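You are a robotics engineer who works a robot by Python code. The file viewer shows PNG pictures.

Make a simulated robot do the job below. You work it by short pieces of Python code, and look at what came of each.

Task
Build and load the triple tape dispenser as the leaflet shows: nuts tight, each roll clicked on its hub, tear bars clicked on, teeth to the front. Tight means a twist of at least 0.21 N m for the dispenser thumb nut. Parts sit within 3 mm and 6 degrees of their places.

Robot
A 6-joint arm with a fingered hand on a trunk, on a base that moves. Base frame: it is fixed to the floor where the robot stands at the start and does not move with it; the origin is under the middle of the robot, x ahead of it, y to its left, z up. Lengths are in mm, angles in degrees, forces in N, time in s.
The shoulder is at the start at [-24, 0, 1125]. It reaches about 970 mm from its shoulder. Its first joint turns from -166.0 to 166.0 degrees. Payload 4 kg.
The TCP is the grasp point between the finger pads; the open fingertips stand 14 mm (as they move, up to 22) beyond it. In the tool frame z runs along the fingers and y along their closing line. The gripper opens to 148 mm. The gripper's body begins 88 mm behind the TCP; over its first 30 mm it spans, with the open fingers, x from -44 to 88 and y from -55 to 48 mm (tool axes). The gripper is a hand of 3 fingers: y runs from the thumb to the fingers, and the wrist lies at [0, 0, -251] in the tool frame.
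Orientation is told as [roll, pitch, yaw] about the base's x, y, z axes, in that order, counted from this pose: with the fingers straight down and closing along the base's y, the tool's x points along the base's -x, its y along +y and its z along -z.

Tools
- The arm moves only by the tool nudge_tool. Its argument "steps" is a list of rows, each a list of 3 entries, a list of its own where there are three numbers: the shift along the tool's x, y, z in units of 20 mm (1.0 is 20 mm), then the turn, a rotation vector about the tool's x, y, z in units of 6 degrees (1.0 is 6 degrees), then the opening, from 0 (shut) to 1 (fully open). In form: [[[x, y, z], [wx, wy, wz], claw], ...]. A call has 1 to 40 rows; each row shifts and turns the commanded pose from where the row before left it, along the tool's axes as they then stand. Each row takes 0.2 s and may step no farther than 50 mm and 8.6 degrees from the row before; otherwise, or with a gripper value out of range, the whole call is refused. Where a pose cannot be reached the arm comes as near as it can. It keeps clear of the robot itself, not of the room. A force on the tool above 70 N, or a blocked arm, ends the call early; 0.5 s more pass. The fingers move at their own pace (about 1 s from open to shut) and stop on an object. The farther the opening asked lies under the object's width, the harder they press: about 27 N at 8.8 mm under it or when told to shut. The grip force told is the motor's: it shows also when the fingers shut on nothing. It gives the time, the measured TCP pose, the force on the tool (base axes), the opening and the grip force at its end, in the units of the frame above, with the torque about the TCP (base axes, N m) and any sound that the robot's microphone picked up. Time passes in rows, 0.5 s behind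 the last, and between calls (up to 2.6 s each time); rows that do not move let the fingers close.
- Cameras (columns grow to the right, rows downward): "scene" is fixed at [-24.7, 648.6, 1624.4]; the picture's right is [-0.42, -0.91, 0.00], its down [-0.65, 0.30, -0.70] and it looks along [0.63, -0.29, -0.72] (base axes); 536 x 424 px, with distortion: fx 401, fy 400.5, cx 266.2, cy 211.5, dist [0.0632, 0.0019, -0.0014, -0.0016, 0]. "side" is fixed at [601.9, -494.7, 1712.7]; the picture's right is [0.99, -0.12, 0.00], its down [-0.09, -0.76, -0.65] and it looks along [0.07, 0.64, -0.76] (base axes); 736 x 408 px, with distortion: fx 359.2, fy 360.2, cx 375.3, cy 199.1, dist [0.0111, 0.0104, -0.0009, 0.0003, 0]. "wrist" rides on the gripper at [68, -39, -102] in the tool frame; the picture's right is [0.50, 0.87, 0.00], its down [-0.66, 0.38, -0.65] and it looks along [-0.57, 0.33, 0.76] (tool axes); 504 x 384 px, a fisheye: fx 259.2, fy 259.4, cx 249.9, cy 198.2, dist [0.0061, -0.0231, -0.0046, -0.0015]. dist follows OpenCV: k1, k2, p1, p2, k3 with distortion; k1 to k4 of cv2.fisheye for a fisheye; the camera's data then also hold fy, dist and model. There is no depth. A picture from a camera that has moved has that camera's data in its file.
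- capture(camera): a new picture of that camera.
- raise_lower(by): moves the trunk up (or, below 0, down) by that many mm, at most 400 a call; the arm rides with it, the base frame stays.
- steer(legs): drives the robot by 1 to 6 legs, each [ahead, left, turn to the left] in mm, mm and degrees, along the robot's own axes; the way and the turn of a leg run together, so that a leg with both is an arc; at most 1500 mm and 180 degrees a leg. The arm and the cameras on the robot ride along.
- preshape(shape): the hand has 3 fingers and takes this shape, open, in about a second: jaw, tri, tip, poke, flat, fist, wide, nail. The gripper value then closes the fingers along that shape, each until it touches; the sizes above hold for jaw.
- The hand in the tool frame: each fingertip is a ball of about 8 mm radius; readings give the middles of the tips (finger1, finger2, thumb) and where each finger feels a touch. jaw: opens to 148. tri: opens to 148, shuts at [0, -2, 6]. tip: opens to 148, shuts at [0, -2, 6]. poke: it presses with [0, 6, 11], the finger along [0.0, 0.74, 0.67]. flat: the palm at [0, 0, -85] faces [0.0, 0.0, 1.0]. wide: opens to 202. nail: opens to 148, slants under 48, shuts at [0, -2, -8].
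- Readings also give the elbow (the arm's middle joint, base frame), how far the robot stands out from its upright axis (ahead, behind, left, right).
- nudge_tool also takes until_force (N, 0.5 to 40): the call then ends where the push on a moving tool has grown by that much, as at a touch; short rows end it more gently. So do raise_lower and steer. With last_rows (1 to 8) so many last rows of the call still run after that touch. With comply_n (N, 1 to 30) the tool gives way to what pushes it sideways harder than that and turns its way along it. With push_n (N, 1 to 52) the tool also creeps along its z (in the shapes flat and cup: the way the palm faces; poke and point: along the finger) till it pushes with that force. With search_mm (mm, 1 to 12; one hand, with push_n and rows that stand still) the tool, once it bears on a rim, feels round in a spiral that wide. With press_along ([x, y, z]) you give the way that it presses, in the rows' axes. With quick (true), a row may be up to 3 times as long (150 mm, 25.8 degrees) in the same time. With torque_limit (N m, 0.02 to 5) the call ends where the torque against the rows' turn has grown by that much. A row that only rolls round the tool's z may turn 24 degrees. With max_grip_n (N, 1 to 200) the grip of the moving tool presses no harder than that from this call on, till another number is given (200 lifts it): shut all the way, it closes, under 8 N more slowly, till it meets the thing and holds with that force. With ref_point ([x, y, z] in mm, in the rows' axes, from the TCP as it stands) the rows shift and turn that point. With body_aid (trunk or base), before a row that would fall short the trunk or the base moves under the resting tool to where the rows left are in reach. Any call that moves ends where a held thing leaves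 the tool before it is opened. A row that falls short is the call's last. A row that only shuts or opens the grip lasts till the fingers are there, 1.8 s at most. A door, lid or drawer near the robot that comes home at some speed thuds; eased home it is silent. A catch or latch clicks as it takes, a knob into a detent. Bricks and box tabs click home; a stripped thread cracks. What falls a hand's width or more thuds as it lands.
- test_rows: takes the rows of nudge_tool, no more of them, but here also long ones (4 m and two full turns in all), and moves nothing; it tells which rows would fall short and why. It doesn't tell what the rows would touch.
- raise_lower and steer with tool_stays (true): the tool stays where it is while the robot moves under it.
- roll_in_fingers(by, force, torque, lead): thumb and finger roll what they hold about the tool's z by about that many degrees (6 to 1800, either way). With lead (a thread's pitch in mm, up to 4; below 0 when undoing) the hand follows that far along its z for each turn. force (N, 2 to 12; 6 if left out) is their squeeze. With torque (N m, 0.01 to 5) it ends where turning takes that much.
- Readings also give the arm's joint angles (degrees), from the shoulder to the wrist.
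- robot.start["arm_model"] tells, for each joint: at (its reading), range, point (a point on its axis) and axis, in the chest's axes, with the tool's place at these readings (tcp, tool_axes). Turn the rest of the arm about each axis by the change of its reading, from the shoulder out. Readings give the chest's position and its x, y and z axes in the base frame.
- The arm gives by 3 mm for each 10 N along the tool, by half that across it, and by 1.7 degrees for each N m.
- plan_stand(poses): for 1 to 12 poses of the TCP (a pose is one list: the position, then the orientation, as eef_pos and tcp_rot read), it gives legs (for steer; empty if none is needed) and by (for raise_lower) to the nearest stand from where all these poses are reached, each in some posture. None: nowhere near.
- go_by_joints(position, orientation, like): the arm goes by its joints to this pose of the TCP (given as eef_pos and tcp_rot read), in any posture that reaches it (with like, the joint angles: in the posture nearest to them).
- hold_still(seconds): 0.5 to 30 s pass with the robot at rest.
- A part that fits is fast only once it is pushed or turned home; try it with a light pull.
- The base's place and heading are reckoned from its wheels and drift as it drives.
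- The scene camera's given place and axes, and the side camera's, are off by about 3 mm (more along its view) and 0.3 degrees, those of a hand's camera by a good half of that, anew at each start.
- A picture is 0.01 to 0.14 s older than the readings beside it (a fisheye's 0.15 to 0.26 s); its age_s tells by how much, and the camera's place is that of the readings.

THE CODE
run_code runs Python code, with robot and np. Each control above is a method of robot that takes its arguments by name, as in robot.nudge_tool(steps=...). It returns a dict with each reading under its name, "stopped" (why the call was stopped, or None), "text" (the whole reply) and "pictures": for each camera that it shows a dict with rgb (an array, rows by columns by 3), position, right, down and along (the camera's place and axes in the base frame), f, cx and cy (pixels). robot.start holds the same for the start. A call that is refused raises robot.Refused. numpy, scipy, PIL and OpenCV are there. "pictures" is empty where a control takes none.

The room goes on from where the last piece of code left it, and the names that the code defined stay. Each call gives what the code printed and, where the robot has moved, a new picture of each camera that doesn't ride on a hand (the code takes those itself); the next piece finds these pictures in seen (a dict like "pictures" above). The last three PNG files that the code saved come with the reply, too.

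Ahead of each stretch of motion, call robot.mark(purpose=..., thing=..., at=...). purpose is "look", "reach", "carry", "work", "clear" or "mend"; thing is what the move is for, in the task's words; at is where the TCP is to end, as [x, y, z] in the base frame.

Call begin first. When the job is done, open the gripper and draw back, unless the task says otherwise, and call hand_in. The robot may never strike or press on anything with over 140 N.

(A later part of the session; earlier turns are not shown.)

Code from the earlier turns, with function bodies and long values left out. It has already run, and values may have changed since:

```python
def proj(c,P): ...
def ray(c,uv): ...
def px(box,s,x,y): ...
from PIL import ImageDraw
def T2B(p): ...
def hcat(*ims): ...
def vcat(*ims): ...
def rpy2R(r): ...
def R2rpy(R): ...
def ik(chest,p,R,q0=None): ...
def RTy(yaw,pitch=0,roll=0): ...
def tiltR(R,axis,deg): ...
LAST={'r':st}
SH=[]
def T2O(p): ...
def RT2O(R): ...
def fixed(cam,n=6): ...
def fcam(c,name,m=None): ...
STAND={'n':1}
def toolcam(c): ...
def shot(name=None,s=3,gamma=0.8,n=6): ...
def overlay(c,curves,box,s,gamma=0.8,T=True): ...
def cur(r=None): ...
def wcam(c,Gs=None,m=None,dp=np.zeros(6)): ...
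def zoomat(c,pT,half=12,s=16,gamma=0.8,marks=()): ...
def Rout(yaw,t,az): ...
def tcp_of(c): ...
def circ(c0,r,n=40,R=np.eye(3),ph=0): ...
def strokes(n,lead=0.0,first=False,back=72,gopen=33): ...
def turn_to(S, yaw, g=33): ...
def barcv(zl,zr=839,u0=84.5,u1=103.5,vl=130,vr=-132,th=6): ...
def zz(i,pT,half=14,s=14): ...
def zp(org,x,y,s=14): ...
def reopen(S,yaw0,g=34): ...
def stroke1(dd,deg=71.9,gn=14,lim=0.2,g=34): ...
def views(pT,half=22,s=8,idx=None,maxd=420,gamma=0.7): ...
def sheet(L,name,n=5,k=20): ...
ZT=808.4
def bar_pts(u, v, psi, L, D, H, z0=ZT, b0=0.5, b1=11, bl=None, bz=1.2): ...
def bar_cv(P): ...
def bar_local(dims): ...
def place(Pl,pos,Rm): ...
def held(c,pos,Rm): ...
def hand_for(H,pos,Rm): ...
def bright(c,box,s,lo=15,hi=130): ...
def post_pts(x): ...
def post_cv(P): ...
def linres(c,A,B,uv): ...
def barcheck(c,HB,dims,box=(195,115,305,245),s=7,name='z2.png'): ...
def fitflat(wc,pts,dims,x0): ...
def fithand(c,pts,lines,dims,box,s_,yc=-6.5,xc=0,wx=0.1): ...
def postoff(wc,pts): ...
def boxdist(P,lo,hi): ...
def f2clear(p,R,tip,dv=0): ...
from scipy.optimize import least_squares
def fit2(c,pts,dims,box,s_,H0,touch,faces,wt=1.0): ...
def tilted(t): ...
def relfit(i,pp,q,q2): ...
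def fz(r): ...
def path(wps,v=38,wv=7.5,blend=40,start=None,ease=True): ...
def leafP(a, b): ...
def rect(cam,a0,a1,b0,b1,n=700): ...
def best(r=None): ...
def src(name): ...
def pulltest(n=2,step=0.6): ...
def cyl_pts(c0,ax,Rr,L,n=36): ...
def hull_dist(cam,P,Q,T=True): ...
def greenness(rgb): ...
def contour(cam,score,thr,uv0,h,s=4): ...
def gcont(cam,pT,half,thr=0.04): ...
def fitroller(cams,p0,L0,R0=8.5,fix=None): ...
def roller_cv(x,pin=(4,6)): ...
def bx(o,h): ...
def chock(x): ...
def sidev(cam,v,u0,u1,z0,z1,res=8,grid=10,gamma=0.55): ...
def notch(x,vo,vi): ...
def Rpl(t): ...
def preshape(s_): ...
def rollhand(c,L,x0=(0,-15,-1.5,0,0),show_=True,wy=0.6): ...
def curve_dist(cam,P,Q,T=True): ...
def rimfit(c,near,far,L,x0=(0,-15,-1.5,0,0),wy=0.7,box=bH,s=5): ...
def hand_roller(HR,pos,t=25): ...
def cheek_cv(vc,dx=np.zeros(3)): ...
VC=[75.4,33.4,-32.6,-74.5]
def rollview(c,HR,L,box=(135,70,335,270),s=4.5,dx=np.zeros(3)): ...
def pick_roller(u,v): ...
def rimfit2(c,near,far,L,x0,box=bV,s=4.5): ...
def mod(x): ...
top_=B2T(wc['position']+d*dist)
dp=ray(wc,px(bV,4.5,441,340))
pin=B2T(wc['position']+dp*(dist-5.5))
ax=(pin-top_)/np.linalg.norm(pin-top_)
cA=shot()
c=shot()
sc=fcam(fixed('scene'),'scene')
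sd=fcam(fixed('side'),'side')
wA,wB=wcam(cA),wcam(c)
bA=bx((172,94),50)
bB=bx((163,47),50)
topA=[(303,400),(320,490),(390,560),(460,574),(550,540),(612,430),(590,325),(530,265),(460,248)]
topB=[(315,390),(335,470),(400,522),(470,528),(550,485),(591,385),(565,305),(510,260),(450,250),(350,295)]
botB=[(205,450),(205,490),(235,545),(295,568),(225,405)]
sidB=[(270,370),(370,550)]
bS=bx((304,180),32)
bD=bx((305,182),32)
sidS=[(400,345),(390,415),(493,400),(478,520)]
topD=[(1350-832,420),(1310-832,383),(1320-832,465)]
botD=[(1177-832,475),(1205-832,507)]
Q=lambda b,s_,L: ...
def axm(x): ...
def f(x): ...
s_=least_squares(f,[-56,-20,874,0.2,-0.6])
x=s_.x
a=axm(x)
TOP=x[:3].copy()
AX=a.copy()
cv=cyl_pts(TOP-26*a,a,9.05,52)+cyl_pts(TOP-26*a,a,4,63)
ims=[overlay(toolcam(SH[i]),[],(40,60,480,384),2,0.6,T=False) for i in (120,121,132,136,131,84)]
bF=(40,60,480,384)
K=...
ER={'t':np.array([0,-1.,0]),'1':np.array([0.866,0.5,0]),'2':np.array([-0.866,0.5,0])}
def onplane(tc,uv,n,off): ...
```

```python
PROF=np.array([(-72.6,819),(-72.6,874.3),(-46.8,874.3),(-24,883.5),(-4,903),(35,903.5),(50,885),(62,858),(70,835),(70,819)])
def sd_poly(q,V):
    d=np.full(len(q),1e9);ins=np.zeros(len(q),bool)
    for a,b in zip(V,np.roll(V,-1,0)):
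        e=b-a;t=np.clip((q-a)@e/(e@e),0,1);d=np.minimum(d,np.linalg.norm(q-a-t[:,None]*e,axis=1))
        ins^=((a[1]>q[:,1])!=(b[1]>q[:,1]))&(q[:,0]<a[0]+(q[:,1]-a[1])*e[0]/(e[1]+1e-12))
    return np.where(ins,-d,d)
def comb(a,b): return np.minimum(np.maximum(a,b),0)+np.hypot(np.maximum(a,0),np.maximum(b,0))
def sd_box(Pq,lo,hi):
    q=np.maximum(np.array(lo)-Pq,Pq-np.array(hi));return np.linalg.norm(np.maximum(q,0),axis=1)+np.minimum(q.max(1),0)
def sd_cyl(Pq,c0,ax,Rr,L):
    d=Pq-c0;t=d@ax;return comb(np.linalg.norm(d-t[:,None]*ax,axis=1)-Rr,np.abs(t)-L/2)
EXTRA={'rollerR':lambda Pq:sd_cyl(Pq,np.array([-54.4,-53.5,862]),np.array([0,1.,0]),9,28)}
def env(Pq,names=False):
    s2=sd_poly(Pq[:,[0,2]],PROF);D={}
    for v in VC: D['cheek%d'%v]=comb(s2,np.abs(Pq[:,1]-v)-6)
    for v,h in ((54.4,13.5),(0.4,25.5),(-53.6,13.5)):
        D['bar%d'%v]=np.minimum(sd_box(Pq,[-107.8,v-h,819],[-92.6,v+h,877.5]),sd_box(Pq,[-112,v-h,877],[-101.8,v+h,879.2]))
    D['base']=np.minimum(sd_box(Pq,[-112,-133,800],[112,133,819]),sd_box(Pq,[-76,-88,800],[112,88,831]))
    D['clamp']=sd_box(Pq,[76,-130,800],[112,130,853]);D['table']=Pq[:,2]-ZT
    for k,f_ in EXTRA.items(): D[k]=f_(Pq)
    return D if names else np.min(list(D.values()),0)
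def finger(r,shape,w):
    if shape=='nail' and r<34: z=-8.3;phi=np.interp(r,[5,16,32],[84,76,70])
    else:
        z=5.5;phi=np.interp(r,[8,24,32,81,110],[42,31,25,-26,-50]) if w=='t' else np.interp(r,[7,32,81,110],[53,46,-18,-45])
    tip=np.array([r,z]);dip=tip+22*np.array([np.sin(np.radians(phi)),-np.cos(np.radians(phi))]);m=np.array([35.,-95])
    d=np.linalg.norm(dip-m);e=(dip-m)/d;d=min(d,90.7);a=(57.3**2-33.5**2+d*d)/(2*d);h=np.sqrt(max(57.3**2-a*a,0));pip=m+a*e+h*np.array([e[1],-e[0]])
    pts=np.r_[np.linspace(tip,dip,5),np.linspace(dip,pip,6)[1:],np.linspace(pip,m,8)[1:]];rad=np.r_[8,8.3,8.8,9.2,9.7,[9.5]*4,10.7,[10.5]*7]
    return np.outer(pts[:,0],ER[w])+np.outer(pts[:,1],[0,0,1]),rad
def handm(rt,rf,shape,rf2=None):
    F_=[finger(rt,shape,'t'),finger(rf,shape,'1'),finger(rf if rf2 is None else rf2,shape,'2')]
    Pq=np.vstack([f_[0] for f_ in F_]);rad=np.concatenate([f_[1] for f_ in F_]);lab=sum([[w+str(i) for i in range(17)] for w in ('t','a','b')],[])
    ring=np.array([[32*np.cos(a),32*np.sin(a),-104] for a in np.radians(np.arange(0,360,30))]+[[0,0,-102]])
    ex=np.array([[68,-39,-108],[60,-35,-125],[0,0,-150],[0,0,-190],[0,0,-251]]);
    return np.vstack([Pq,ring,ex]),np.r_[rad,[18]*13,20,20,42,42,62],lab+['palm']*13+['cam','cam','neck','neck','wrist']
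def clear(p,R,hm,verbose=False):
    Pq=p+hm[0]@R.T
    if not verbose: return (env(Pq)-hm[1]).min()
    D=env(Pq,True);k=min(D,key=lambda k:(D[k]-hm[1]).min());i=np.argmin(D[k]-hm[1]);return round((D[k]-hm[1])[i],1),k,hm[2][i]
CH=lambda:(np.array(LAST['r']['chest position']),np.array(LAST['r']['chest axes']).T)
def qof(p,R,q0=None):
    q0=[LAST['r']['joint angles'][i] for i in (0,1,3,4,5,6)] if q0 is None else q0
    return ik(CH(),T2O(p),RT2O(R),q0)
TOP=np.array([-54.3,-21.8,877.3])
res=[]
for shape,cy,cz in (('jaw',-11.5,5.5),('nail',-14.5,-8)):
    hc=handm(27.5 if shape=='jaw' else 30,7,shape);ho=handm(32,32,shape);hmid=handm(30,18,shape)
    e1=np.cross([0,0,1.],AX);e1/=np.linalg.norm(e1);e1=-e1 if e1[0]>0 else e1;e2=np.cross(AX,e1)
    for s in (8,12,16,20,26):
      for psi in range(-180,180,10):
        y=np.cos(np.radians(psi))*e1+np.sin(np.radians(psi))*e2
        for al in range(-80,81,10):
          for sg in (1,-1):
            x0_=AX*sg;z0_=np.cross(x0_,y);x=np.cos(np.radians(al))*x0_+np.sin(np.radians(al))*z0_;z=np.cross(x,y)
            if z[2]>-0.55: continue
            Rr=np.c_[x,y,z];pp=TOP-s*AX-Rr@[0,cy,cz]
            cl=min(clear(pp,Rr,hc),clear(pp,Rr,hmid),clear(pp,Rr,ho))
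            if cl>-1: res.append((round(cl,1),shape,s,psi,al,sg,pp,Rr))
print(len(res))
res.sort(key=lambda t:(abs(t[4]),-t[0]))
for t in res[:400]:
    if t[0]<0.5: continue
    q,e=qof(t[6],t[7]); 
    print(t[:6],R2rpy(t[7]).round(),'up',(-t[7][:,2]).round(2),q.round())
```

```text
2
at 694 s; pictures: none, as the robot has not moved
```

```python
rs=np.arange(5,49,1.0)
FT={(sh,w):[finger(r_,sh,w) for r_ in rs] for sh in ('jaw','nail') for w in 't12'}
FTP={k:np.array([f_[0] for f_ in v]) for k,v in FT.items()};FRAD=finger(10,'jaw','t')[1]
CEN=TOP-26*AX
def grasp(pp,Rr,sh):
    rr=[];ns=[];ss=[]
    for w in 't12':
        Pq=FTP[sh,w][:,:3]@Rr.T+pp;d=(sd_cyl(Pq.reshape(-1,3),CEN,AX,9,52).reshape(len(rs),3)-FRAD[:3]+0.8)
        dm=d.min(1);top=33 if sh=='nail' else 47
        hit=np.where((dm<0)&(rs<=top))[0]
        if len(hit)==0 or rs[hit[-1]]>=top-3: return None
        i=hit[-1];j=d[i].argmin();q=Pq[i,j]-CEN;t=q@AX
        if t>24.5: return None
        n=q-t*AX;ns.append(n/np.linalg.norm(n));rr.append(rs[i]);ss.append(26-t)
    e1=np.cross([0,0,1.],AX);e1/=np.linalg.norm(e1);e2=np.cross(AX,e1)
    an=np.sort([np.degrees(np.arctan2(n@e2,n@e1))%360 for n in ns]);gap=np.diff(np.r_[an,an[0]+360]).max()
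    return rr,ss,gap
rng=np.random.default_rng(0);res=[]
import time;t0=time.time();n=0
while time.time()-t0<100:
    n+=1
    sh='jaw' if rng.random()<0.7 else 'nail'
    tl=rng.uniform(0,50);az=rng.uniform(0,360);yaw=rng.uniform(-180,180)
    Rr=tiltR(RTy(yaw),[-np.sin(np.radians(az)),np.cos(np.radians(az)),0],tl)
    s=rng.uniform(3,24);off=np.array([rng.uniform(-5,5),rng.uniform(-14,4),(5.5 if sh=='jaw' else -8)])
    pp=TOP-s*AX-Rr@off
    tips=pp+np.array([[0,-24,off[2]],[9,5,off[2]],[-9,5,off[2]]])@Rr.T
    if env(tips).min()<4: continue
    g=grasp(pp,Rr,sh)
    if g is None or g[2]>205: continue
    rr=g[0];ro=max(rr)+3
    cl=clear(pp,Rr,handm(rr[0],rr[1],sh,rr[2]))
    if cl<-0.5: continue
    clo=min(clear(pp,Rr,handm(ro,ro,sh)),clear(pp,Rr,handm(ro-2,(ro+rr[1])/2,sh,(ro+rr[2])/2)))
    res.append((round(min(cl,clo),1),round(cl,1),sh,rr,np.round(g[1]),round(g[2]),round(np.degrees(np.arcsin(abs(Rr[:,2]@AX)))),pp,Rr))
print(n,len(res))
res.sort(key=lambda t:-t[0])
for t in res[:40]: print(t[0],t[1],t[2],[int(x) for x in t[3]],t[4],'gap',t[5],'ang',t[6],t[7].round(0),R2rpy(t[8]).round(),'up',(-t[8][:,2]).round(2))
```

```text
42066 9
0.1 0.1 nail [28, 11, 5] [18.  3. 14.] gap 167 ang 43 [-72. -12. 868.] [39.  7. 90.] up [0.63 0.1  0.77]
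-0.2 1.4 jaw [27, 8, 7] [10.  8. 17.] gap 183 ang 44 [-65. -10. 879.] [20. 12. 85.] up [0.36 0.17 0.92]
-0.8 0.2 jaw [28, 13, 6] [25.  6. 20.] gap 165 ang 34 [-64.  -7. 874.] [42. 12. 98.] up [0.64 0.26 0.72]
-2.9 -0.2 jaw [29, 5, 5] [13. 10. 17.] gap 174 ang 40 [-68. -11. 877.] [20. 13. 91.] up [0.33 0.22 0.92]
-4.8 -0.4 jaw [24, 11, 15] [21. 21. 38.] gap 166 ang 40 [-68.  -5. 865.] [ 3. 12. 87.] up [0.06 0.2  0.98]
-5.5 0.1 jaw [28, 7, 7] [14.  8. 19.] gap 173 ang 28 [-67. -11. 876.] [25. 24. 97.] up [0.37 0.43 0.83]
-5.9 -0.2 jaw [27, 7, 11] [15. 18. 29.] gap 166 ang 44 [-69.  -8. 870.] [ 6.  9. 83.] up [0.11 0.14 0.98]
-7.5 -0.3 jaw [29, 5, 6] [17. 18. 27.] gap 181 ang 29 [-71.  -6. 870.] [12. 25. 89.] up [0.22 0.41 0.89]
-9.3 -0.4 jaw [29, 5, 8] [21. 25. 34.] gap 177 ang 39 [-72.  -4. 866.] [ 6. 14. 87.] up [0.12 0.24 0.96]
at 694 s; pictures: none, as the robot has not moved
```

```python
def grasp2(pp,Rr,sh):
    g=grasp(pp,Rr,sh)
    return g
def score(x,sh,verbose=False):
    pp=x[:3];Rr=rpy2R(x[3:]) 
    g=grasp(pp,Rr,sh)
    if g is None: return -99
    rr=g[0];ro=max(rr)+2
    a=clear(pp,Rr,handm(rr[0],rr[1],sh,rr[2]),verbose);b=clear(pp,Rr,handm(ro,ro,sh),verbose);c_=clear(pp,Rr,handm(ro-1,(ro+rr[1])/2,sh,(ro+rr[2])/2),verbose)
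    q,e=qof(pp,Rr)
    if verbose: return a,b,c_,rr,np.round(g[1]),round(g[2]),round(np.degrees(np.arcsin(abs(Rr[:,2]@AX)))),q.round()
    return min(a,b+0.5,c_+0.5,3.5)-0.15*max(0,g[2]-178)-0.5*max(0,9-min(g[1]))-0.5*max(0,q[5]-169.5)-0.02*np.degrees(np.arcsin(abs(Rr[:,2]@AX)))
outs=[]
for t in res[:3]:
    x=np.r_[t[7],R2rpy(t[8])];sh=t[2];f0=score(x,sh);t0=time.time()
    while time.time()-t0<35:
        xn=x+rng.normal(size=6)*np.array([1,1,1.2,3,2,3])*rng.choice([0.4,1,2]);fn=score(xn,sh)
        if fn>=f0-0.02: x,f0=xn,fn
    outs.append((sh,x));print(sh,round(f0,1),x.round(1),score(x,sh,True))
```

```text
nail -3.0 [-72.5  -7.9 863.1  26.8   0.4  82.7] ((np.float64(-1.9), 'cheek-32', 'a2'), (np.float64(-2.4), 'bar-53', 'a2'), (np.float64(-1.9), 'cheek-32', 't9'), [np.float64(28.0), np.float64(7.0), np.float64(5.0)], array([18., 13., 19.]), 176, 55, array([ 20.,  34., 114.,  -6.,  51., 170.]))
jaw -1.3 [-67.3  -6.2 872.6  26.7   0.2  81.8] ((np.float64(-0.2), 'cheek-32', 'a3'), (np.float64(-0.5), 'bar-53', 'a2'), (np.float64(-0.2), 'cheek-32', 't9'), [np.float64(28.0), np.float64(7.0), np.float64(5.0)], array([22., 17., 23.]), 178, 56, array([ 20.,  33., 113.,  -5.,  53., 170.]))
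jaw -1.3 [-67.5  -6.7 873.   26.7   0.5  82.5] ((np.float64(-0.1), 'cheek-32', 'a3'), (np.float64(-0.4), 'bar-53', 'a2'), (np.float64(0.1), 'cheek-32', 't9'), [np.float64(28.0), np.float64(6.0), np.float64(5.0)], array([21., 17., 22.]), 178, 55, array([ 20.,  33., 113.,  -6.,  52., 170.]))
at 694 s; pictures: none, as the robot has not moved
```

```python
def clear2(p,R,hm):
    D=env(p+hm[0]@R.T,True);return min((D[k]-hm[1]).min()-(2.5 if k.startswith('bar') else 0) for k in D)
def score2(x,sh='jaw'):
    pp=x[:3];Rr=rpy2R(x[3:]);g=grasp(pp,Rr,sh)
    if g is None: return -99
    rr=g[0];ro=max(rr)+2.5
    cl=min(clear2(pp,Rr,handm(rr[0],rr[1],sh,rr[2])),clear2(pp,Rr,handm(ro,ro,sh)),clear2(pp,Rr,handm(ro-1,(ro+rr[1])/2,sh,(ro+rr[2])/2)))
    q,e=qof(pp,Rr)
    return min(cl,2.5)-0.1*max(0,g[2]-178)-0.5*max(0,9-min(g[1]))-0.5*max(0,q[5]-170)-0.3*max(0,7-min(rr))
outs=[]
for x in (np.array([-66,-7,875,27,2,84.]),np.array([-64,-8,876,38,4,88.]),np.array([-62,-6,876,45,0,80.])):
    f0=score2(x);t0=time.time()
    while time.time()-t0<35:
        xn=x+rng.normal(size=6)*np.array([1,1,1.2,3,2,3])*rng.choice([0.4,1,2]);fn=score2(xn)
        if fn>=f0-0.02: x,f0=xn,fn
    outs.append(x);print(round(f0,1),x.round(1),score(x,'jaw',True))
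```

```text
-1.3 [-65.1  -7.5 874.8  27.5   0.5  82.2] ((np.float64(-1.0), 'cheek-32', 'a2'), (np.float64(-1.0), 'cheek-32', 't9'), (np.float64(-1.0), 'cheek-32', 'a0'), [np.float64(27.0), np.float64(9.0), np.float64(6.0)], array([19., 13., 20.]), 178, 55, array([ 20.,  33., 112.,  -6.,  54., 170.]))
-1.9 [-64.8 -10.3 876.4  42.2  -0.1  85.3] ((np.float64(-1.0), 'cheek-32', 't13'), (np.float64(-1.0), 'cheek-32', 't13'), (np.float64(-1.4), 'cheek-32', 'a0'), [np.float64(30.0), np.float64(8.0), np.float64(5.0)], array([23.,  9., 16.]), 166, 50, array([ 18.,  42., 101.,  -9.,  71., 170.]))
-1.5 [-64.3  -5.8 874.   37.   -0.9  82.7] ((np.float64(-0.6), 'cheek-32', 'a2'), (np.float64(-0.1), 'cheek-32', 't13'), (np.float64(-1.0), 'cheek-32', 'a1'), [np.float64(28.0), np.float64(10.0), np.float64(5.0)], array([25., 13., 21.]), 178, 54, array([ 19.,  39., 104.,  -6.,  66., 170.]))
at 694 s; pictures: none, as the robot has not moved
```

```python
ex=EXTRA.pop('rollerR')
print(clear(np.array([-69.1,-52.6,873.2]),rpy2R([24.9,-0.2,90.8]),handm(28.3,6,'nail'),True))
print(clear(np.array([-68.6,-3.7,876.1]),rpy2R([25,-3.7,89]),handm(28.3,6,'nail'),True))
EXTRA['rollerR']=ex
# linear model of q6
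X=[];Y=[]
for i in range(60):
    x=np.array([-65,-8,875,25,5,92.])+rng.normal(size=6)*[3,3,3,12,8,10];q,e=qof(x[:3],rpy2R(x[3:]));X.append(np.r_[1,x,x[3]*x[4]/100]);Y.append(q[5])
cf=np.linalg.lstsq(np.array(X),np.array(Y),rcond=None)[0];print(cf.round(2),np.std(np.array(X)@cf-Y))
HM={}
def hmc(a,b,c_):
    k=(a,b,c_)
    if k not in HM: HM[k]=handm(a,b,'jaw',c_)
    return HM[k]
def score3(x,lim=170):
    if np.r_[1,x,x[3]*x[4]/100]@cf>lim: return -99
    pp=x[:3];Rr=rpy2R(x[3:]);g=grasp(pp,Rr,'jaw')
    if g is None: return -99
    rr=g[0];ro=max(rr)+2
    cl=min(clear2(pp,Rr,hmc(*rr)),clear2(pp,Rr,hmc(ro,ro,ro)),clear2(pp,Rr,hmc(ro-1,(ro+rr[1])//2,(ro+rr[2])//2)))
    return min(cl,3)-0.08*max(0,g[2]-180)-0.5*max(0,6-min(g[1]))
from scipy.optimize import differential_evolution
for lim in (170,200):
    t0=time.time()
    o=differential_evolution(lambda x:-score3(x,lim),[(-75,-52),(-22,2),(865,890),(0,55),(-10,30),(65,130)],popsize=12,maxiter=70,seed=1,tol=0,polish=False,callback=lambda xk,convergence=0:time.time()-t0>50)
    print(lim,round(-o.fun,1),o.x.round(1),score(o.x,'jaw',True))
```

```text
(np.float64(2.0), 'cheek-32', 'b1')
(np.float64(5.7), 'cheek-32', 'a3')
[211.08  -0.24  -0.05  -0.06   0.53   2.41  -0.23  -2.64] 7.944016860755125
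170 -0.5 [-66.4 -14.6 881.1  20.3   4.2  87.6] ((np.float64(-0.2), 'cheek-32', 'a1'), (np.float64(-0.1), 'cheek-32', 't9'), (np.float64(-0.4), 'cheek-32', 'a0'), [np.float64(29.0), np.float64(5.0), np.float64(5.0)], array([ 8.,  6., 11.]), 177, 50, array([ 19.,  28., 119., -11.,  44., 171.]))
200 2.5 [-64.1 -10.4 879.6  35.7  13.1  88.7] ((np.float64(2.8), 'cheek-32', 'a0'), (np.float64(2.6), 'cheek-32', 't0'), (np.float64(2.5), 'cheek-32', 'a0'), [np.float64(29.0), np.float64(7.0), np.float64(5.0)], array([15.,  6., 14.]), 173, 40, array([ 12.,  37., 109., -19.,  62., 185.]))
at 694 s; pictures: none, as the robot has not moved
```

```python
def score4(x):
    pp=x[:3];Rr=rpy2R(x[3:]);g=grasp(pp,Rr,'jaw')
    if g is None: return -99
    rr=g[0];ro=max(rr)+2
    cl=min(clear2(pp,Rr,hmc(*rr)),clear2(pp,Rr,hmc(ro,ro,ro)),clear2(pp,Rr,hmc(ro-1,(ro+rr[1])//2,(ro+rr[2])//2)))
    if cl<0: return cl-20
    q,e=qof(pp,Rr,[12,37,109,-19,62,-172])
    return min(cl,4)-0.08*max(0,g[2]-178)-0.35*max(0,10-min(g[1]))-0.6*max(0,-168-q[5])-0.5*max(0,6-min(rr))
outs=[]
for seed in (1,2):
    t0=time.time()
    o=differential_evolution(lambda x:-score4(x),[(-72,-55),(-18,0),(868,886),(20,55),(8,32),(70,105)],popsize=12,maxiter=90,seed=seed,tol=0,polish=False,callback=lambda xk,convergence=0:time.time()-t0>50)
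    outs.append(o.x);print(round(-o.fun,1),o.x.round(1),score(o.x,'jaw',True))
```

```text
0.3 [-66.7  -9.7 877.2  22.6  16.   86. ] ((np.float64(1.9), 'cheek-32', 'a1'), (np.float64(0.3), 'cheek33', 'b2'), (np.float64(0.3), 'cheek-32', 'a0'), [np.float64(28.0), np.float64(6.0), np.float64(6.0)], array([13., 10., 18.]), 175, 40, array([ 12.,  30., 120., -24.,  46., 193.]))
0.3 [-66.5  -9.8 876.6  28.3  17.1  87.9] ((np.float64(1.8), 'cheek-32', 'a1'), (np.float64(0.3), 'cheek33', 'b2'), (np.float64(0.3), 'cheek-32', 'a0'), [np.float64(28.0), np.float64(6.0), np.float64(6.0)], array([15., 10., 18.]), 170, 38, array([ 11.,  33., 116., -24.,  53., 192.]))
at 694 s; pictures: none, as the robot has not moved
```

```python
e1_=np.cross([0,0,1.],AX);e1_/=np.linalg.norm(e1_);e2_=np.cross(AX,e1_)
def grasp3(pp,Rr):
    rr=[];an=[];ss=[]
    for w in 't12':
        Pq=FTP['jaw',w][:,:3]@Rr.T+pp;F_=Pq.reshape(-1,3)
        d=(np.minimum(sd_cyl(F_,CEN,AX,9,52),sd_cyl(F_,CEN,AX,4,63)).reshape(len(rs),3)-FRAD[:3]+0.8)
        hit=np.where((d.min(1)<0)&(rs<=44))[0]
        if len(hit)==0:
            if w!='1': return None
            rr.append(6.0);an.append(None);ss.append(None);continue
        i=hit[-1];j=d[i].argmin();q=Pq[i,j]-CEN;t=q@AX;n=q-t*AX
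        rr.append(rs[i]);an.append(np.degrees(np.arctan2(n@e2_,n@e1_)));ss.append(26-t)
    return rr,ss,an
def score5(x,side,verbose=False):
    pp=x[:3];Rr=rpy2R(x[3:]);g=grasp3(pp,Rr)
    if g is None: return -99
    rr,ss,an=g;ro=max(rr)+2;opp=abs((an[0]-an[2])%360-180)
    cls=[clear2(pp,Rr,hmc(*rr)),clear2(pp,Rr,hmc(ro,ro,ro)),clear2(pp,Rr,hmc(ro-1,(ro+rr[1])//2,(ro+rr[2])//2))];cl=min(cls)
    if cl<0 and not verbose: return cl-30
    q,e=qof(pp,Rr,[12,37,109,-19,62,-172 if side<0 else 165]);q6=q[5]%360
    if verbose: return np.round(cls,1),rr,[None if s is None else round(s) for s in ss],round(opp),[None if a is None else round(a) for a in an],round(np.degrees(np.arcsin(abs(Rr[:,2]@AX)))),q.round()
    pen=max(0,q6-169.5) if side>0 else max(0,191-q6)
    return min(cl,5)-0.2*max(0,opp-8)-0.4*max(0,10-min(ss[0],ss[2]))-0.6*pen-0.5*max(0,7-rr[2])-0.1*max(0,abs(ss[0]-ss[2])-6)
outs=[]
for side in (1,-1):
    t0=time.time()
    o=differential_evolution(lambda x:-score5(x,side),[(-72,-52),(-20,0),(868,890),(10,55),(-5,32),(70,125)],popsize=12,maxiter=120,seed=3,tol=0,polish=False,callback=lambda xk,convergence=0:time.time()-t0>52)
    outs.append(o.x);print(side,round(-o.fun,1),o.x.round(1),score5(o.x,side,True))
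```

```text
1 -0.4 [-59.6 -16.5 882.7  55.    2.2  97.9] (array([2.1, 2.4, 2.4]), [np.float64(30.0), np.float64(11.0), np.float64(7.0)], [19, -6, 6], 8, [-54, 161, 119], 34, array([ 12.,  49.,  93., -18.,  83., 169.]))
-1 1.8 [-62.3 -11.  878.6  45.2  20.5  99.2] (array([1.8, 1.8, 1.9]), [np.float64(27.0), np.float64(13.0), np.float64(7.0)], [17, -1, 14], 8, [-51, 151, 121], 27, array([   6.,   42.,  106.,  -28.,   69., -169.]))
at 694 s; pictures: none, as the robot has not moved
```

```python
xg=outs[1];pg=xg[:3].copy();Rgx=rpy2R(xg[3:]);print('up',(-Rgx[:,2]).round(2))
for hm in (hmc(27.,13.,7.),hmc(29.,29.,29.),hmc(28.,21.,18.),hmc(27.,6.,6.)):
    D=env(pg+hm[0]@Rgx.T,True);print({k:(round((D[k]-hm[1]).min(),1),hm[2][np.argmin(D[k]-hm[1])]) for k in D if (D[k]-hm[1]).min()<7})
ho=hmc(30.,30.,30.)
def appr(d):
    m=[];mr=[]
    for t in np.arange(0,60,3):
        Pq=pg+d*t+ho[0]@Rgx.T;m.append((env(Pq)-ho[1]).min());mr.append((np.minimum(sd_cyl(Pq,CEN,AX,9,52),sd_cyl(Pq,CEN,AX,4,63))-ho[1]).min())
    return np.round(m,1),np.round(mr,1)
for d in ([0,0,1],[0.3,0.2,0.93],[0.3,0,0.95],[0.5,0.1,0.85],-Rgx[:,2]):
    d=np.array(d,float);d/=np.linalg.norm(d);a,b=appr(d);print(d.round(2),a[:12],b[:8],a.min(),b.min())
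Pq=pg+hmc(27.,13.,7.)[0]@Rgx.T;print('tips',Pq[[0,17,34]].round(1))
```

```text
up [0.66 0.36 0.66]
{'cheek33': (np.float64(1.9), 'palm'), 'cheek-32': (np.float64(1.8), 'a0')}
{'cheek33': (np.float64(1.9), 'palm'), 'cheek-32': (np.float64(1.8), 't0'), 'bar0': (np.float64(4.3), 'b0')}
{'cheek33': (np.float64(1.9), 'palm'), 'cheek-32': (np.float64(1.9), 't0')}
{'cheek33': (np.float64(1.9), 'palm'), 'cheek-32': (np.float64(2.1), 't0')}
[0. 0. 1.] [1.7 1.7 1.7 1.7 1.7 1.7 1.7 1.7 2.2 3.4 5.1 7.1] [ 1.1 -0.3 -1.6 -2.9 -3.9 -4.7 -5.2 -5.5] 1.7 -5.5
[0.3  0.2  0.93] [1.7 2.3 2.9 3.5 4.1 4.7 5.3 5.9 6.5 7.1 8.1 9.3] [ 1.1  0.4 -0.  -0.2 -0.1  0.4  1.   2. ] 1.7 -0.2
[0.3  0.   0.95] [1.7 1.7 1.7 1.7 1.7 1.7 1.7 1.7 1.7 1.8 2.5 3.6] [ 1.1  0.5  0.1 -0.2 -0.3 -0.2  0.1  0.6] 1.7 -0.3
[0.5  0.1  0.86] [1.7 2.  2.3 2.6 2.9 3.2 3.5 3.8 4.1 4.4 4.7 5. ] [1.1 1.1 1.3 1.8 2.4 3.3 4.3 5.5] 1.7 1.1
[0.66 0.36 0.66] [1.7 2.  2.7 3.3 3.4 3.1 2.7 2.6 2.7 2.1 1.9 2.4] [ 1.1  1.6  2.5  3.6  5.1  6.7  8.5 10.5] 1.7 1.1
tips [[-46.  -16.5 857. ]
 [-69.  -22.5 883.2]
 [-69.4  -6.9 875.2]]
at 694 s; pictures: none, as the robot has not moved
```

```python
for n in ['go','rel','still','run','cur','shot','preshape','mark','handm','finger','hmc','clear','clear2','env','grasp3','hand_roller','rollview','pick_roller','qof','test_to','zoomat','overlay','lower','rpy2R']:
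    try:
        print('#####',n); src(n)
    except Exception as e: print(n,'ERR',e)
print(cur())
```

```text
##### go
##### rel
##### still
##### run
##### cur
##### shot
##### preshape
##### mark
##### handm
##### finger
##### hmc
##### clear
##### clear2
##### env
##### grasp3
##### hand_roller
##### rollview
##### pick_roller
##### qof
##### test_to
##### zoomat
##### overlay
##### lower
##### rpy2R
(array([-69.63,  -1.54, 917.95]), array([[-0.02, -0.91, -0.42],
       [-1.  , -0.01,  0.07],
       [-0.06,  0.42, -0.9 ]]))
at 694 s; pictures: none, as the robot has not moved
```

```python
for n in ['go','rel','still','run','cur','shot','preshape','mark','handm','finger','hmc','clear','clear2','env','grasp3','hand_roller','rollview','pick_roller','qof','test_to','zoomat','overlay','lower','rpy2R']:
    try:
        print('#####',n); print(src(n))
    except Exception as e: print(n,'ERR',e)
```

```text
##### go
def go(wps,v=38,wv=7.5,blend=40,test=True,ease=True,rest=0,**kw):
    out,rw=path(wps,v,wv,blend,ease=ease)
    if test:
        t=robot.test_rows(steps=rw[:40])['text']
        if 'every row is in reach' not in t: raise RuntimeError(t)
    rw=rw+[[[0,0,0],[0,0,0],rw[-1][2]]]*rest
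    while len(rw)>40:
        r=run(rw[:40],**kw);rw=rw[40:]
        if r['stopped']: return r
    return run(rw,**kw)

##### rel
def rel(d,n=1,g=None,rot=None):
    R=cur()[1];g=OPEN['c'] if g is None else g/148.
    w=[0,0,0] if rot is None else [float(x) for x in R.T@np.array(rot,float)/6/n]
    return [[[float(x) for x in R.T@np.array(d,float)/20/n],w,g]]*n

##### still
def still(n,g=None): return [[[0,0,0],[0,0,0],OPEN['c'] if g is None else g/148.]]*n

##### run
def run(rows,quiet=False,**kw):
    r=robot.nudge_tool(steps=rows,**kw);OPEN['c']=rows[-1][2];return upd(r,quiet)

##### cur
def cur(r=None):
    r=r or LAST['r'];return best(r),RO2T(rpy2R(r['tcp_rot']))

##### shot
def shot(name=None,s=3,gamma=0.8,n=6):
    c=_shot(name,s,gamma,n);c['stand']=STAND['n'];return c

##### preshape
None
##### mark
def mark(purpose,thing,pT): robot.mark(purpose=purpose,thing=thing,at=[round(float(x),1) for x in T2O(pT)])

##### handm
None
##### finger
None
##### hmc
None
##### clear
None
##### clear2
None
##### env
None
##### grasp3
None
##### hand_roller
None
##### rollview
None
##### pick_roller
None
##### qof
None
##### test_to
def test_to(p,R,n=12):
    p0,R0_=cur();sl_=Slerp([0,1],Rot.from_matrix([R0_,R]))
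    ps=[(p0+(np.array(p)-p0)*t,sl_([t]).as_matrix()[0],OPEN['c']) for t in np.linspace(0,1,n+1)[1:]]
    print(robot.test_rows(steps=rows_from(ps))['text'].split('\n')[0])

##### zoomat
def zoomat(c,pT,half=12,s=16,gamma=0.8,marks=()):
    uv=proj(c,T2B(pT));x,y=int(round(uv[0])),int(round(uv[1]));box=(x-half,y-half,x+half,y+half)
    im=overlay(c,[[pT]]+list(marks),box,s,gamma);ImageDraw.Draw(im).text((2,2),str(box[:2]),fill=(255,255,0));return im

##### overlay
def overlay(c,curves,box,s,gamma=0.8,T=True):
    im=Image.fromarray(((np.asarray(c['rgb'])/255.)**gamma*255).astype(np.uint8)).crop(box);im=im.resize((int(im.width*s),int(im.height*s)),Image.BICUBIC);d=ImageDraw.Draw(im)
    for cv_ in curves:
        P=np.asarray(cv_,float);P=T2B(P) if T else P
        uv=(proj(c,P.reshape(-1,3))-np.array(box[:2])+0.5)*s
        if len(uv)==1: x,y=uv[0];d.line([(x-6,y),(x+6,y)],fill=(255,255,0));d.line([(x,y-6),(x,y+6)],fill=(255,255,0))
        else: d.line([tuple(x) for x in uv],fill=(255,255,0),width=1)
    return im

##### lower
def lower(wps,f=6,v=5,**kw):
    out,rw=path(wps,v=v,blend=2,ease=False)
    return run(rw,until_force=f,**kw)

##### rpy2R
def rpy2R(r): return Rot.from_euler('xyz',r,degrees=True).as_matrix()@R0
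at 694 s; pictures: none, as the robot has not moved
```

```python
import inspect
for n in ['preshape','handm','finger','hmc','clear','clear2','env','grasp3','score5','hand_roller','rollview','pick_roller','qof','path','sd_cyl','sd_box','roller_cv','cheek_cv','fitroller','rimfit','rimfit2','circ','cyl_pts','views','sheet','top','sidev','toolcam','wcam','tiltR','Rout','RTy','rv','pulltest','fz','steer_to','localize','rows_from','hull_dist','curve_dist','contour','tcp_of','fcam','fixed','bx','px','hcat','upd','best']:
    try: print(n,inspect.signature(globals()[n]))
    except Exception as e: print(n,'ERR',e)
print(EXTRA.keys())
print(TOP,AX,CEN,pg,R2rpy(Rgx))
c=shot()
print(len(SH))
```

```text
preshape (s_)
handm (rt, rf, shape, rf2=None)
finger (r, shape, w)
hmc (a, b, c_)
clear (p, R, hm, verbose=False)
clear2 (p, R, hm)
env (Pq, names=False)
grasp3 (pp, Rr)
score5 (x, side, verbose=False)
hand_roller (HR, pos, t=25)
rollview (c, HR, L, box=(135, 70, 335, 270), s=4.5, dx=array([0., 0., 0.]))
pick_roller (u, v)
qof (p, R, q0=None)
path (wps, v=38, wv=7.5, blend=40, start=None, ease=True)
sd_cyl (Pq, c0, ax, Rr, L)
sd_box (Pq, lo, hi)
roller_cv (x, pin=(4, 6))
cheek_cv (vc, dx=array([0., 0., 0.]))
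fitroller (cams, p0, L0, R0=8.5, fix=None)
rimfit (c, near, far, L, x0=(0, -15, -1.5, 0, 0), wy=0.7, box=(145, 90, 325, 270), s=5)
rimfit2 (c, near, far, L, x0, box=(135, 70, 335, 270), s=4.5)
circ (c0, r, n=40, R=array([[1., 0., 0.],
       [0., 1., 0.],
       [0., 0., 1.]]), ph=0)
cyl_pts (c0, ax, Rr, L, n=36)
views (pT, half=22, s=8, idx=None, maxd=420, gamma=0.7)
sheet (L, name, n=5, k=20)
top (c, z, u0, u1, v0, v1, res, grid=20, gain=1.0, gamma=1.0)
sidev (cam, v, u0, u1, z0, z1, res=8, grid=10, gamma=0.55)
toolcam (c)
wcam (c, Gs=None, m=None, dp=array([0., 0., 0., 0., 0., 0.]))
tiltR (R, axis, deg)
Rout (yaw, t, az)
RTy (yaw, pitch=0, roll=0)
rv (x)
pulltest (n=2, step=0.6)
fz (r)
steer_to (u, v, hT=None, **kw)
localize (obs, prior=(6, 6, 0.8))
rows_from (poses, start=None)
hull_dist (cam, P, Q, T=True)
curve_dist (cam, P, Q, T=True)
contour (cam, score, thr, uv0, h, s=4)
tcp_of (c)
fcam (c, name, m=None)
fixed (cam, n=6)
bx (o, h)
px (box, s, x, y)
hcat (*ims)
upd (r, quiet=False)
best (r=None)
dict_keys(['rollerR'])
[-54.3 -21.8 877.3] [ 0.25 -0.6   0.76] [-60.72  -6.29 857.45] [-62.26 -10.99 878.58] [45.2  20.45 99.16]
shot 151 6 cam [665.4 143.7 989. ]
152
at 694 s; pictures: none, as the robot has not moved
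```

```python
c=SH[-1]
import numpy as np
def rollcv(cen,ax,L=52,r=9):
    ax=np.array(ax,float)/np.linalg.norm(ax)
    e1=np.cross(ax,[0,0,1.]); 
    if np.linalg.norm(e1)<1e-6: e1=np.array([1.,0,0])
    e1/=np.linalg.norm(e1);e2=np.cross(ax,e1)
    th=np.linspace(0,2*np.pi,40)
    ring=lambda s,rr:np.array(cen)+s*ax+rr*(np.outer(np.cos(th),e1)+np.outer(np.sin(th),e2))
    return [ring(L/2,r),ring(-L/2,r),ring(L/2+5.5,4.2),ring(-L/2-5.5,4.2)]
cv=rollcv(CEN,AX)
for vc in VC: cv+=cheek_cv(vc)
im=overlay(c,cv,(0,0,504,384),2.5,0.7)
im2=overlay(c,[],(0,0,504,384),2.5,0.7)
vcat(im2,im).save('z2.png')
sc=fcam(fixed('scene'),'scene');sd=fcam(fixed('side'),'side')
hcat(overlay(sc,[],(0,0,536,424),1.6),overlay(sd,[],(0,0,736,408),1.6)).save('z3.png')
```

```text
at 694 s; pictures: z2.png
```

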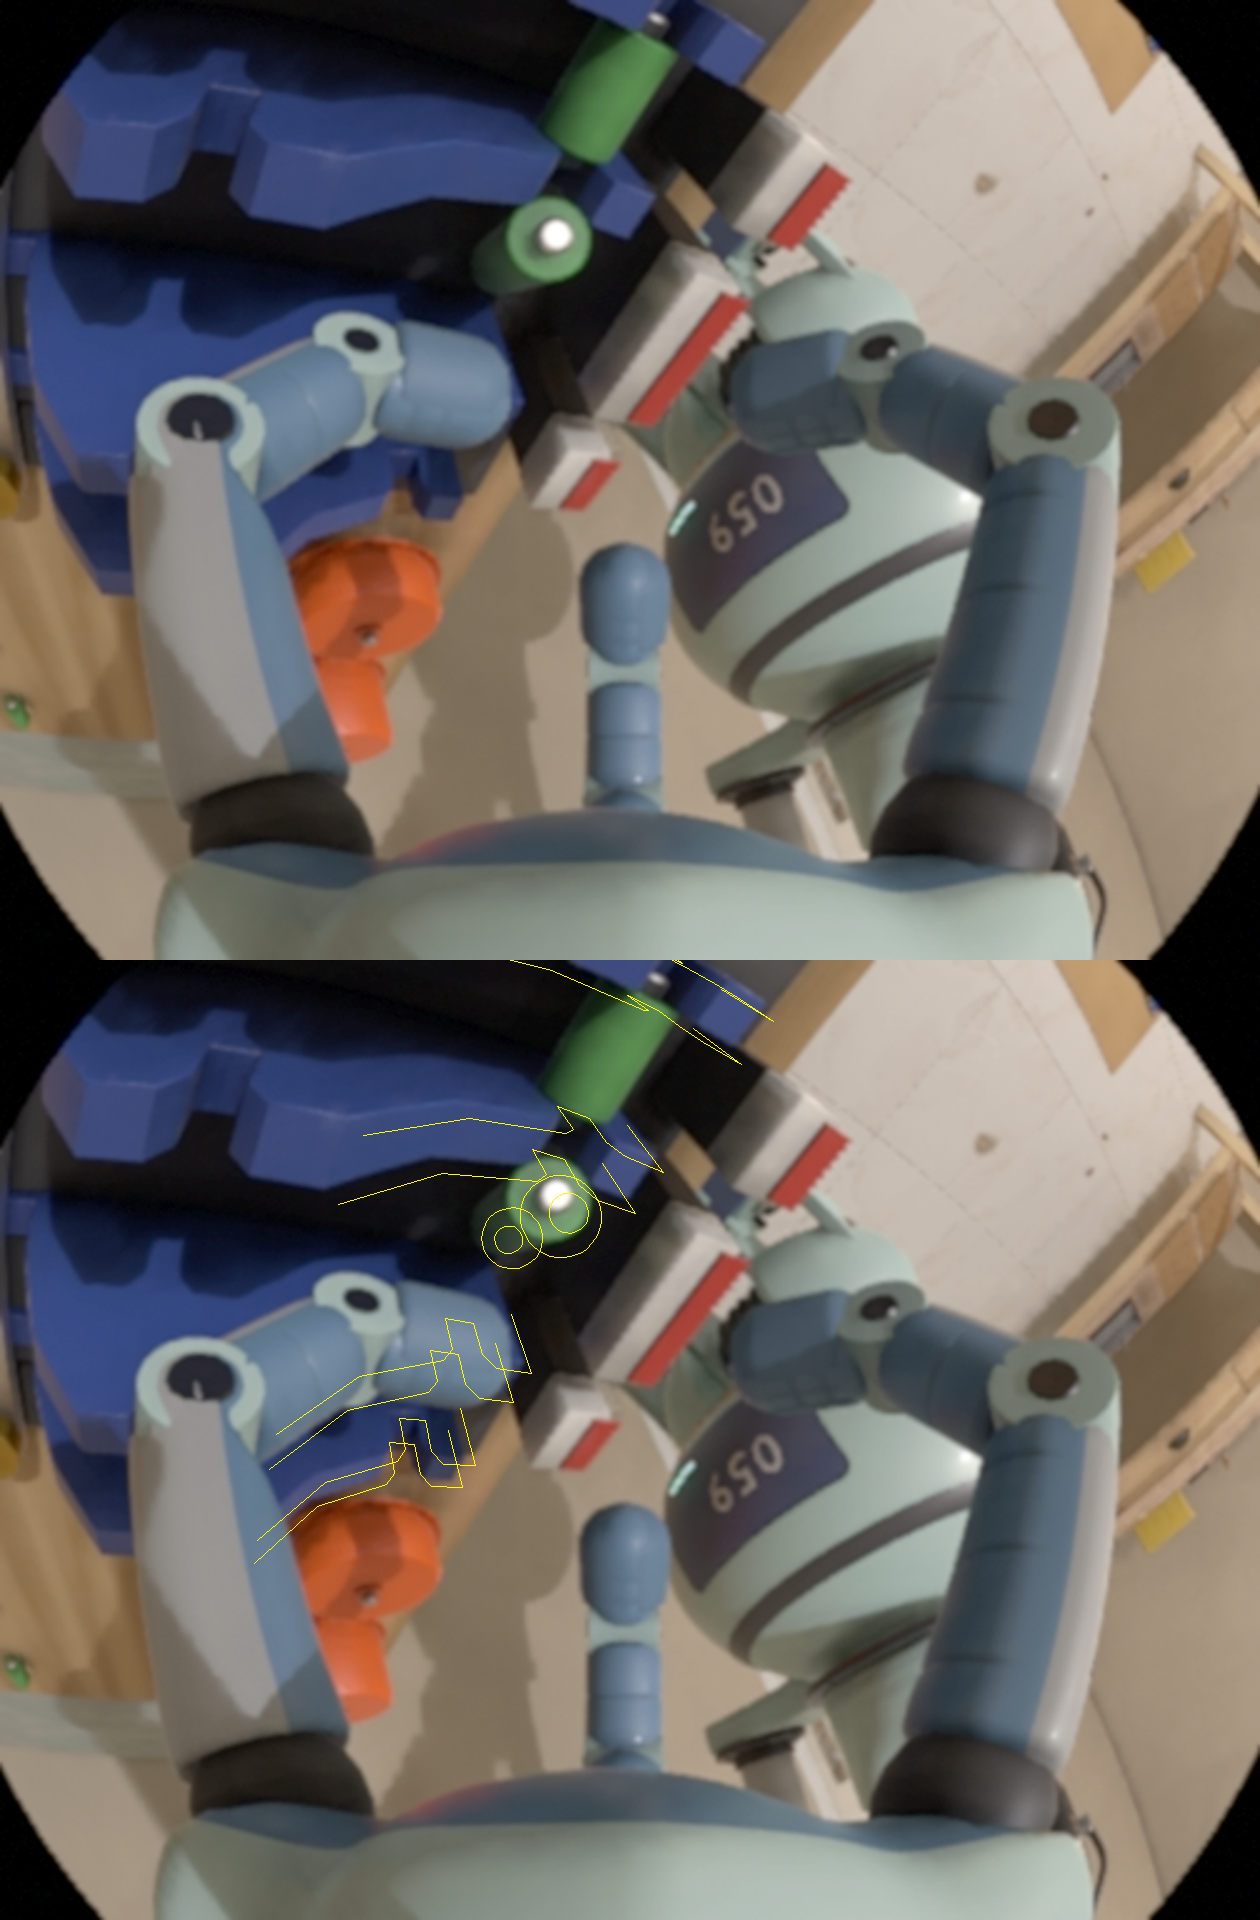

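```python
box=(160,0,300,140)
hcat(overlay(SH[150],cv,box,5,0.6),overlay(SH[151],cv,box,5,0.6)).save('z2.png')
print(tcp_of(SH[150]),tcp_of(SH[151]))
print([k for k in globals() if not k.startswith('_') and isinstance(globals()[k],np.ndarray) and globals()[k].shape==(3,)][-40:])
```

```text
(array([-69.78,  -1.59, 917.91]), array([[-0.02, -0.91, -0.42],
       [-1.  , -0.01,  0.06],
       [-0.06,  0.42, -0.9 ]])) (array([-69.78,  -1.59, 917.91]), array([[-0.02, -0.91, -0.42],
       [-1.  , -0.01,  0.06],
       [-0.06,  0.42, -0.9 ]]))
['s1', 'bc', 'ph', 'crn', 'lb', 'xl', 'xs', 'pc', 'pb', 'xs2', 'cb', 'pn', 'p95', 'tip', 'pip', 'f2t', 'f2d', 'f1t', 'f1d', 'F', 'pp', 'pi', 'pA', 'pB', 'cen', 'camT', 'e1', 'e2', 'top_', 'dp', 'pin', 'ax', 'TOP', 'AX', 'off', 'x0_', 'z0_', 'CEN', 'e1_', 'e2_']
at 694 s; pictures: z2.png
```

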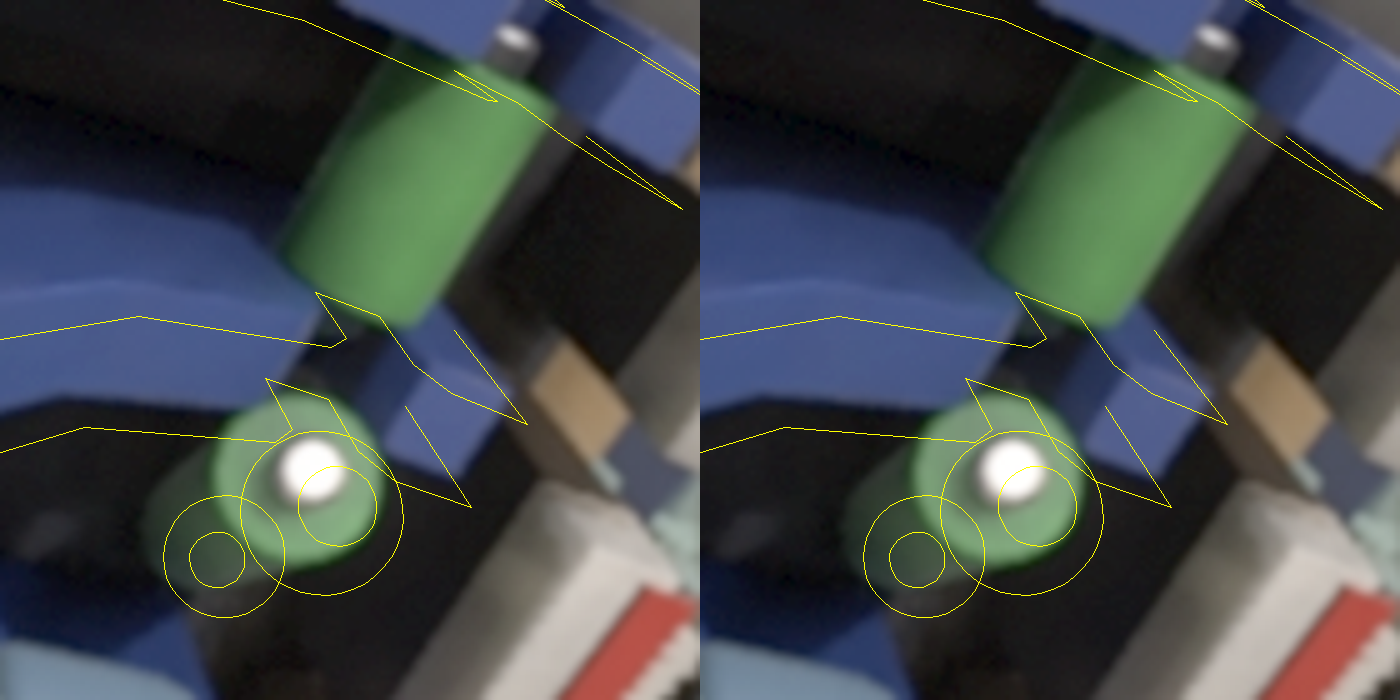

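```python
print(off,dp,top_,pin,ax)
print(src('shot'),src('wcam'),src('_shot'),src('best'),src('T2B'),src('T2O'),src('proj'),src('toolcam'),src('tcp_of'),src('upd'))
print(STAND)
c=SH[151];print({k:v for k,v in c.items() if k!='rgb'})
```

```text
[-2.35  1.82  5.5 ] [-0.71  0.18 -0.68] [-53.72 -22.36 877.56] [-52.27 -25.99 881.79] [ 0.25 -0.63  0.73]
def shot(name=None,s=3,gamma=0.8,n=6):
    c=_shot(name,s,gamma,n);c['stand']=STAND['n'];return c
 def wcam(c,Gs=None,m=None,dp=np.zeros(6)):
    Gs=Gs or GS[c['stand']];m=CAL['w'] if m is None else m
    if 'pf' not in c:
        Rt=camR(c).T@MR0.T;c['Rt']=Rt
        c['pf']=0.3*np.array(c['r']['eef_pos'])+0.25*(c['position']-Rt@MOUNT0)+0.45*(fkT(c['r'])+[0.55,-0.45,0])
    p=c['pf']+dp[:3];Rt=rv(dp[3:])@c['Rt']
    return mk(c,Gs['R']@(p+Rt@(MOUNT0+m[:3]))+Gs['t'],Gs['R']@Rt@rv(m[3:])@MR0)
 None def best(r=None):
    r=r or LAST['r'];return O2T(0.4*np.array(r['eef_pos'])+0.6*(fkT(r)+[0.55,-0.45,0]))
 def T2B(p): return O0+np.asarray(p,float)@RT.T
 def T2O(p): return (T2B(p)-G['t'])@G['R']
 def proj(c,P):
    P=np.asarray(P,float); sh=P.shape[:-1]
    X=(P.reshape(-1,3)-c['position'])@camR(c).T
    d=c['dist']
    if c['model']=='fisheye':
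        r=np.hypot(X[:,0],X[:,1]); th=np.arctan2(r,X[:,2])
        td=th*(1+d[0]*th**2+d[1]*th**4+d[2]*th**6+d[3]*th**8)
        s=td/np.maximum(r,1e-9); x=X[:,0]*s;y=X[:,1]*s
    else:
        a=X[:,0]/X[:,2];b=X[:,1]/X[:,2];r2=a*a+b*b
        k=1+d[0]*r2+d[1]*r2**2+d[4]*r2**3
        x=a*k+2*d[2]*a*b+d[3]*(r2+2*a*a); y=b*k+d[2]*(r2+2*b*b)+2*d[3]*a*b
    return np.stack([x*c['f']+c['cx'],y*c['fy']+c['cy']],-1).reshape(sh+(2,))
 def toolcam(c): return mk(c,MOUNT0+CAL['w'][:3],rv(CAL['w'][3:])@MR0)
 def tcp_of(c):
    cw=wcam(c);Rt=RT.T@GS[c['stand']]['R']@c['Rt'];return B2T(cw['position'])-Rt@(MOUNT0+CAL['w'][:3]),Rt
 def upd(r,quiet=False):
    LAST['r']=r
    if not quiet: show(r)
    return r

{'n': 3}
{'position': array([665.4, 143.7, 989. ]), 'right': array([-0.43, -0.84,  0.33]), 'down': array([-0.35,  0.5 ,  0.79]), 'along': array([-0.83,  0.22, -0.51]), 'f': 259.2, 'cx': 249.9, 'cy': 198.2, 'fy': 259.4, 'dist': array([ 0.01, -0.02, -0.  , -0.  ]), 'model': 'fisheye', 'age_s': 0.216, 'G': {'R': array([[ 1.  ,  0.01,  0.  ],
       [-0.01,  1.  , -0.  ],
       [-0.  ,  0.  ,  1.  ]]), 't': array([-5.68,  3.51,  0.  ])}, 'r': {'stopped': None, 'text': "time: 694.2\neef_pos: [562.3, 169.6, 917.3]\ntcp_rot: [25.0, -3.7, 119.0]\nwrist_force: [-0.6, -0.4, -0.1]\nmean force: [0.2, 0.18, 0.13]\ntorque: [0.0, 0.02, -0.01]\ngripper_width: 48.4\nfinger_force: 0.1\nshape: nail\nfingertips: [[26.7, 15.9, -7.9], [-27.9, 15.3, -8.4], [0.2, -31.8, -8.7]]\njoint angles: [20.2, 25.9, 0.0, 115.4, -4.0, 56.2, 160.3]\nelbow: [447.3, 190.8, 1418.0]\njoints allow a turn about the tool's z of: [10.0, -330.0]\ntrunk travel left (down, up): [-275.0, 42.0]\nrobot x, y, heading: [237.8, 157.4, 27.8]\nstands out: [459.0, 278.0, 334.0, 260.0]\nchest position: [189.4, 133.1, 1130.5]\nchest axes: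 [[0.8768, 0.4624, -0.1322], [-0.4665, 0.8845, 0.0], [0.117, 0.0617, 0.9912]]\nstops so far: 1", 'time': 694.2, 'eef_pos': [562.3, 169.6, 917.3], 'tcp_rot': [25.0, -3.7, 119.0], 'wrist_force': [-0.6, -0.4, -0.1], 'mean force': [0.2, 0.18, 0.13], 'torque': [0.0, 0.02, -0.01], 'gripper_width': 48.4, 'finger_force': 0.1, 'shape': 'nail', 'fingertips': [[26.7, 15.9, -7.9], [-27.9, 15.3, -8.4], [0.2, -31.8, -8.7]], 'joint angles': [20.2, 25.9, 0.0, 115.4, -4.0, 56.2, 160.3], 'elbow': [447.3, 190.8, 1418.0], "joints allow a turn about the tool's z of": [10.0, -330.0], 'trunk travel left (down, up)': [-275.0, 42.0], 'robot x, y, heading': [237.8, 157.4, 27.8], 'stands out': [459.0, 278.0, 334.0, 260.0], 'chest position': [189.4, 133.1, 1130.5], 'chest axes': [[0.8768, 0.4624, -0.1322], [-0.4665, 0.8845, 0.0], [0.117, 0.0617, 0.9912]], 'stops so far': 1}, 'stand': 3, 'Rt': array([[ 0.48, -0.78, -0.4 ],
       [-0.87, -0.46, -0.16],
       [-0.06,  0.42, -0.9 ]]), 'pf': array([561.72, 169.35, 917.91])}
at 694 s; pictures: none, as the robot has not moved
```

```python
hcat(overlay(wcam(SH[151]),cv,box,5,0.6),overlay(wcam(SH[151]),[],box,5,0.5)).save('z2.png')
hm=handm(30,30,'jaw')
print(type(hm), len(hm), [np.shape(x) for x in hm] if isinstance(hm,(tuple,list)) else None)
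print(clear(pg,Rgx,hm,True))
print(grasp3(pg,Rgx))
```

```text
<class 'tuple'> 3 [(69, 3), (69,), (69,)]
(np.float64(1.7), 'cheek-32', 't0')
([np.float64(27.0), np.float64(13.0), np.float64(7.0)], [np.float64(16.606129781317662), np.float64(-1.2982414155890254), np.float64(14.260786478677092)], [np.float64(-50.75276742537242), np.float64(151.2141541237623), np.float64(121.2528340089255)])
at 694 s; pictures: z2.png
```

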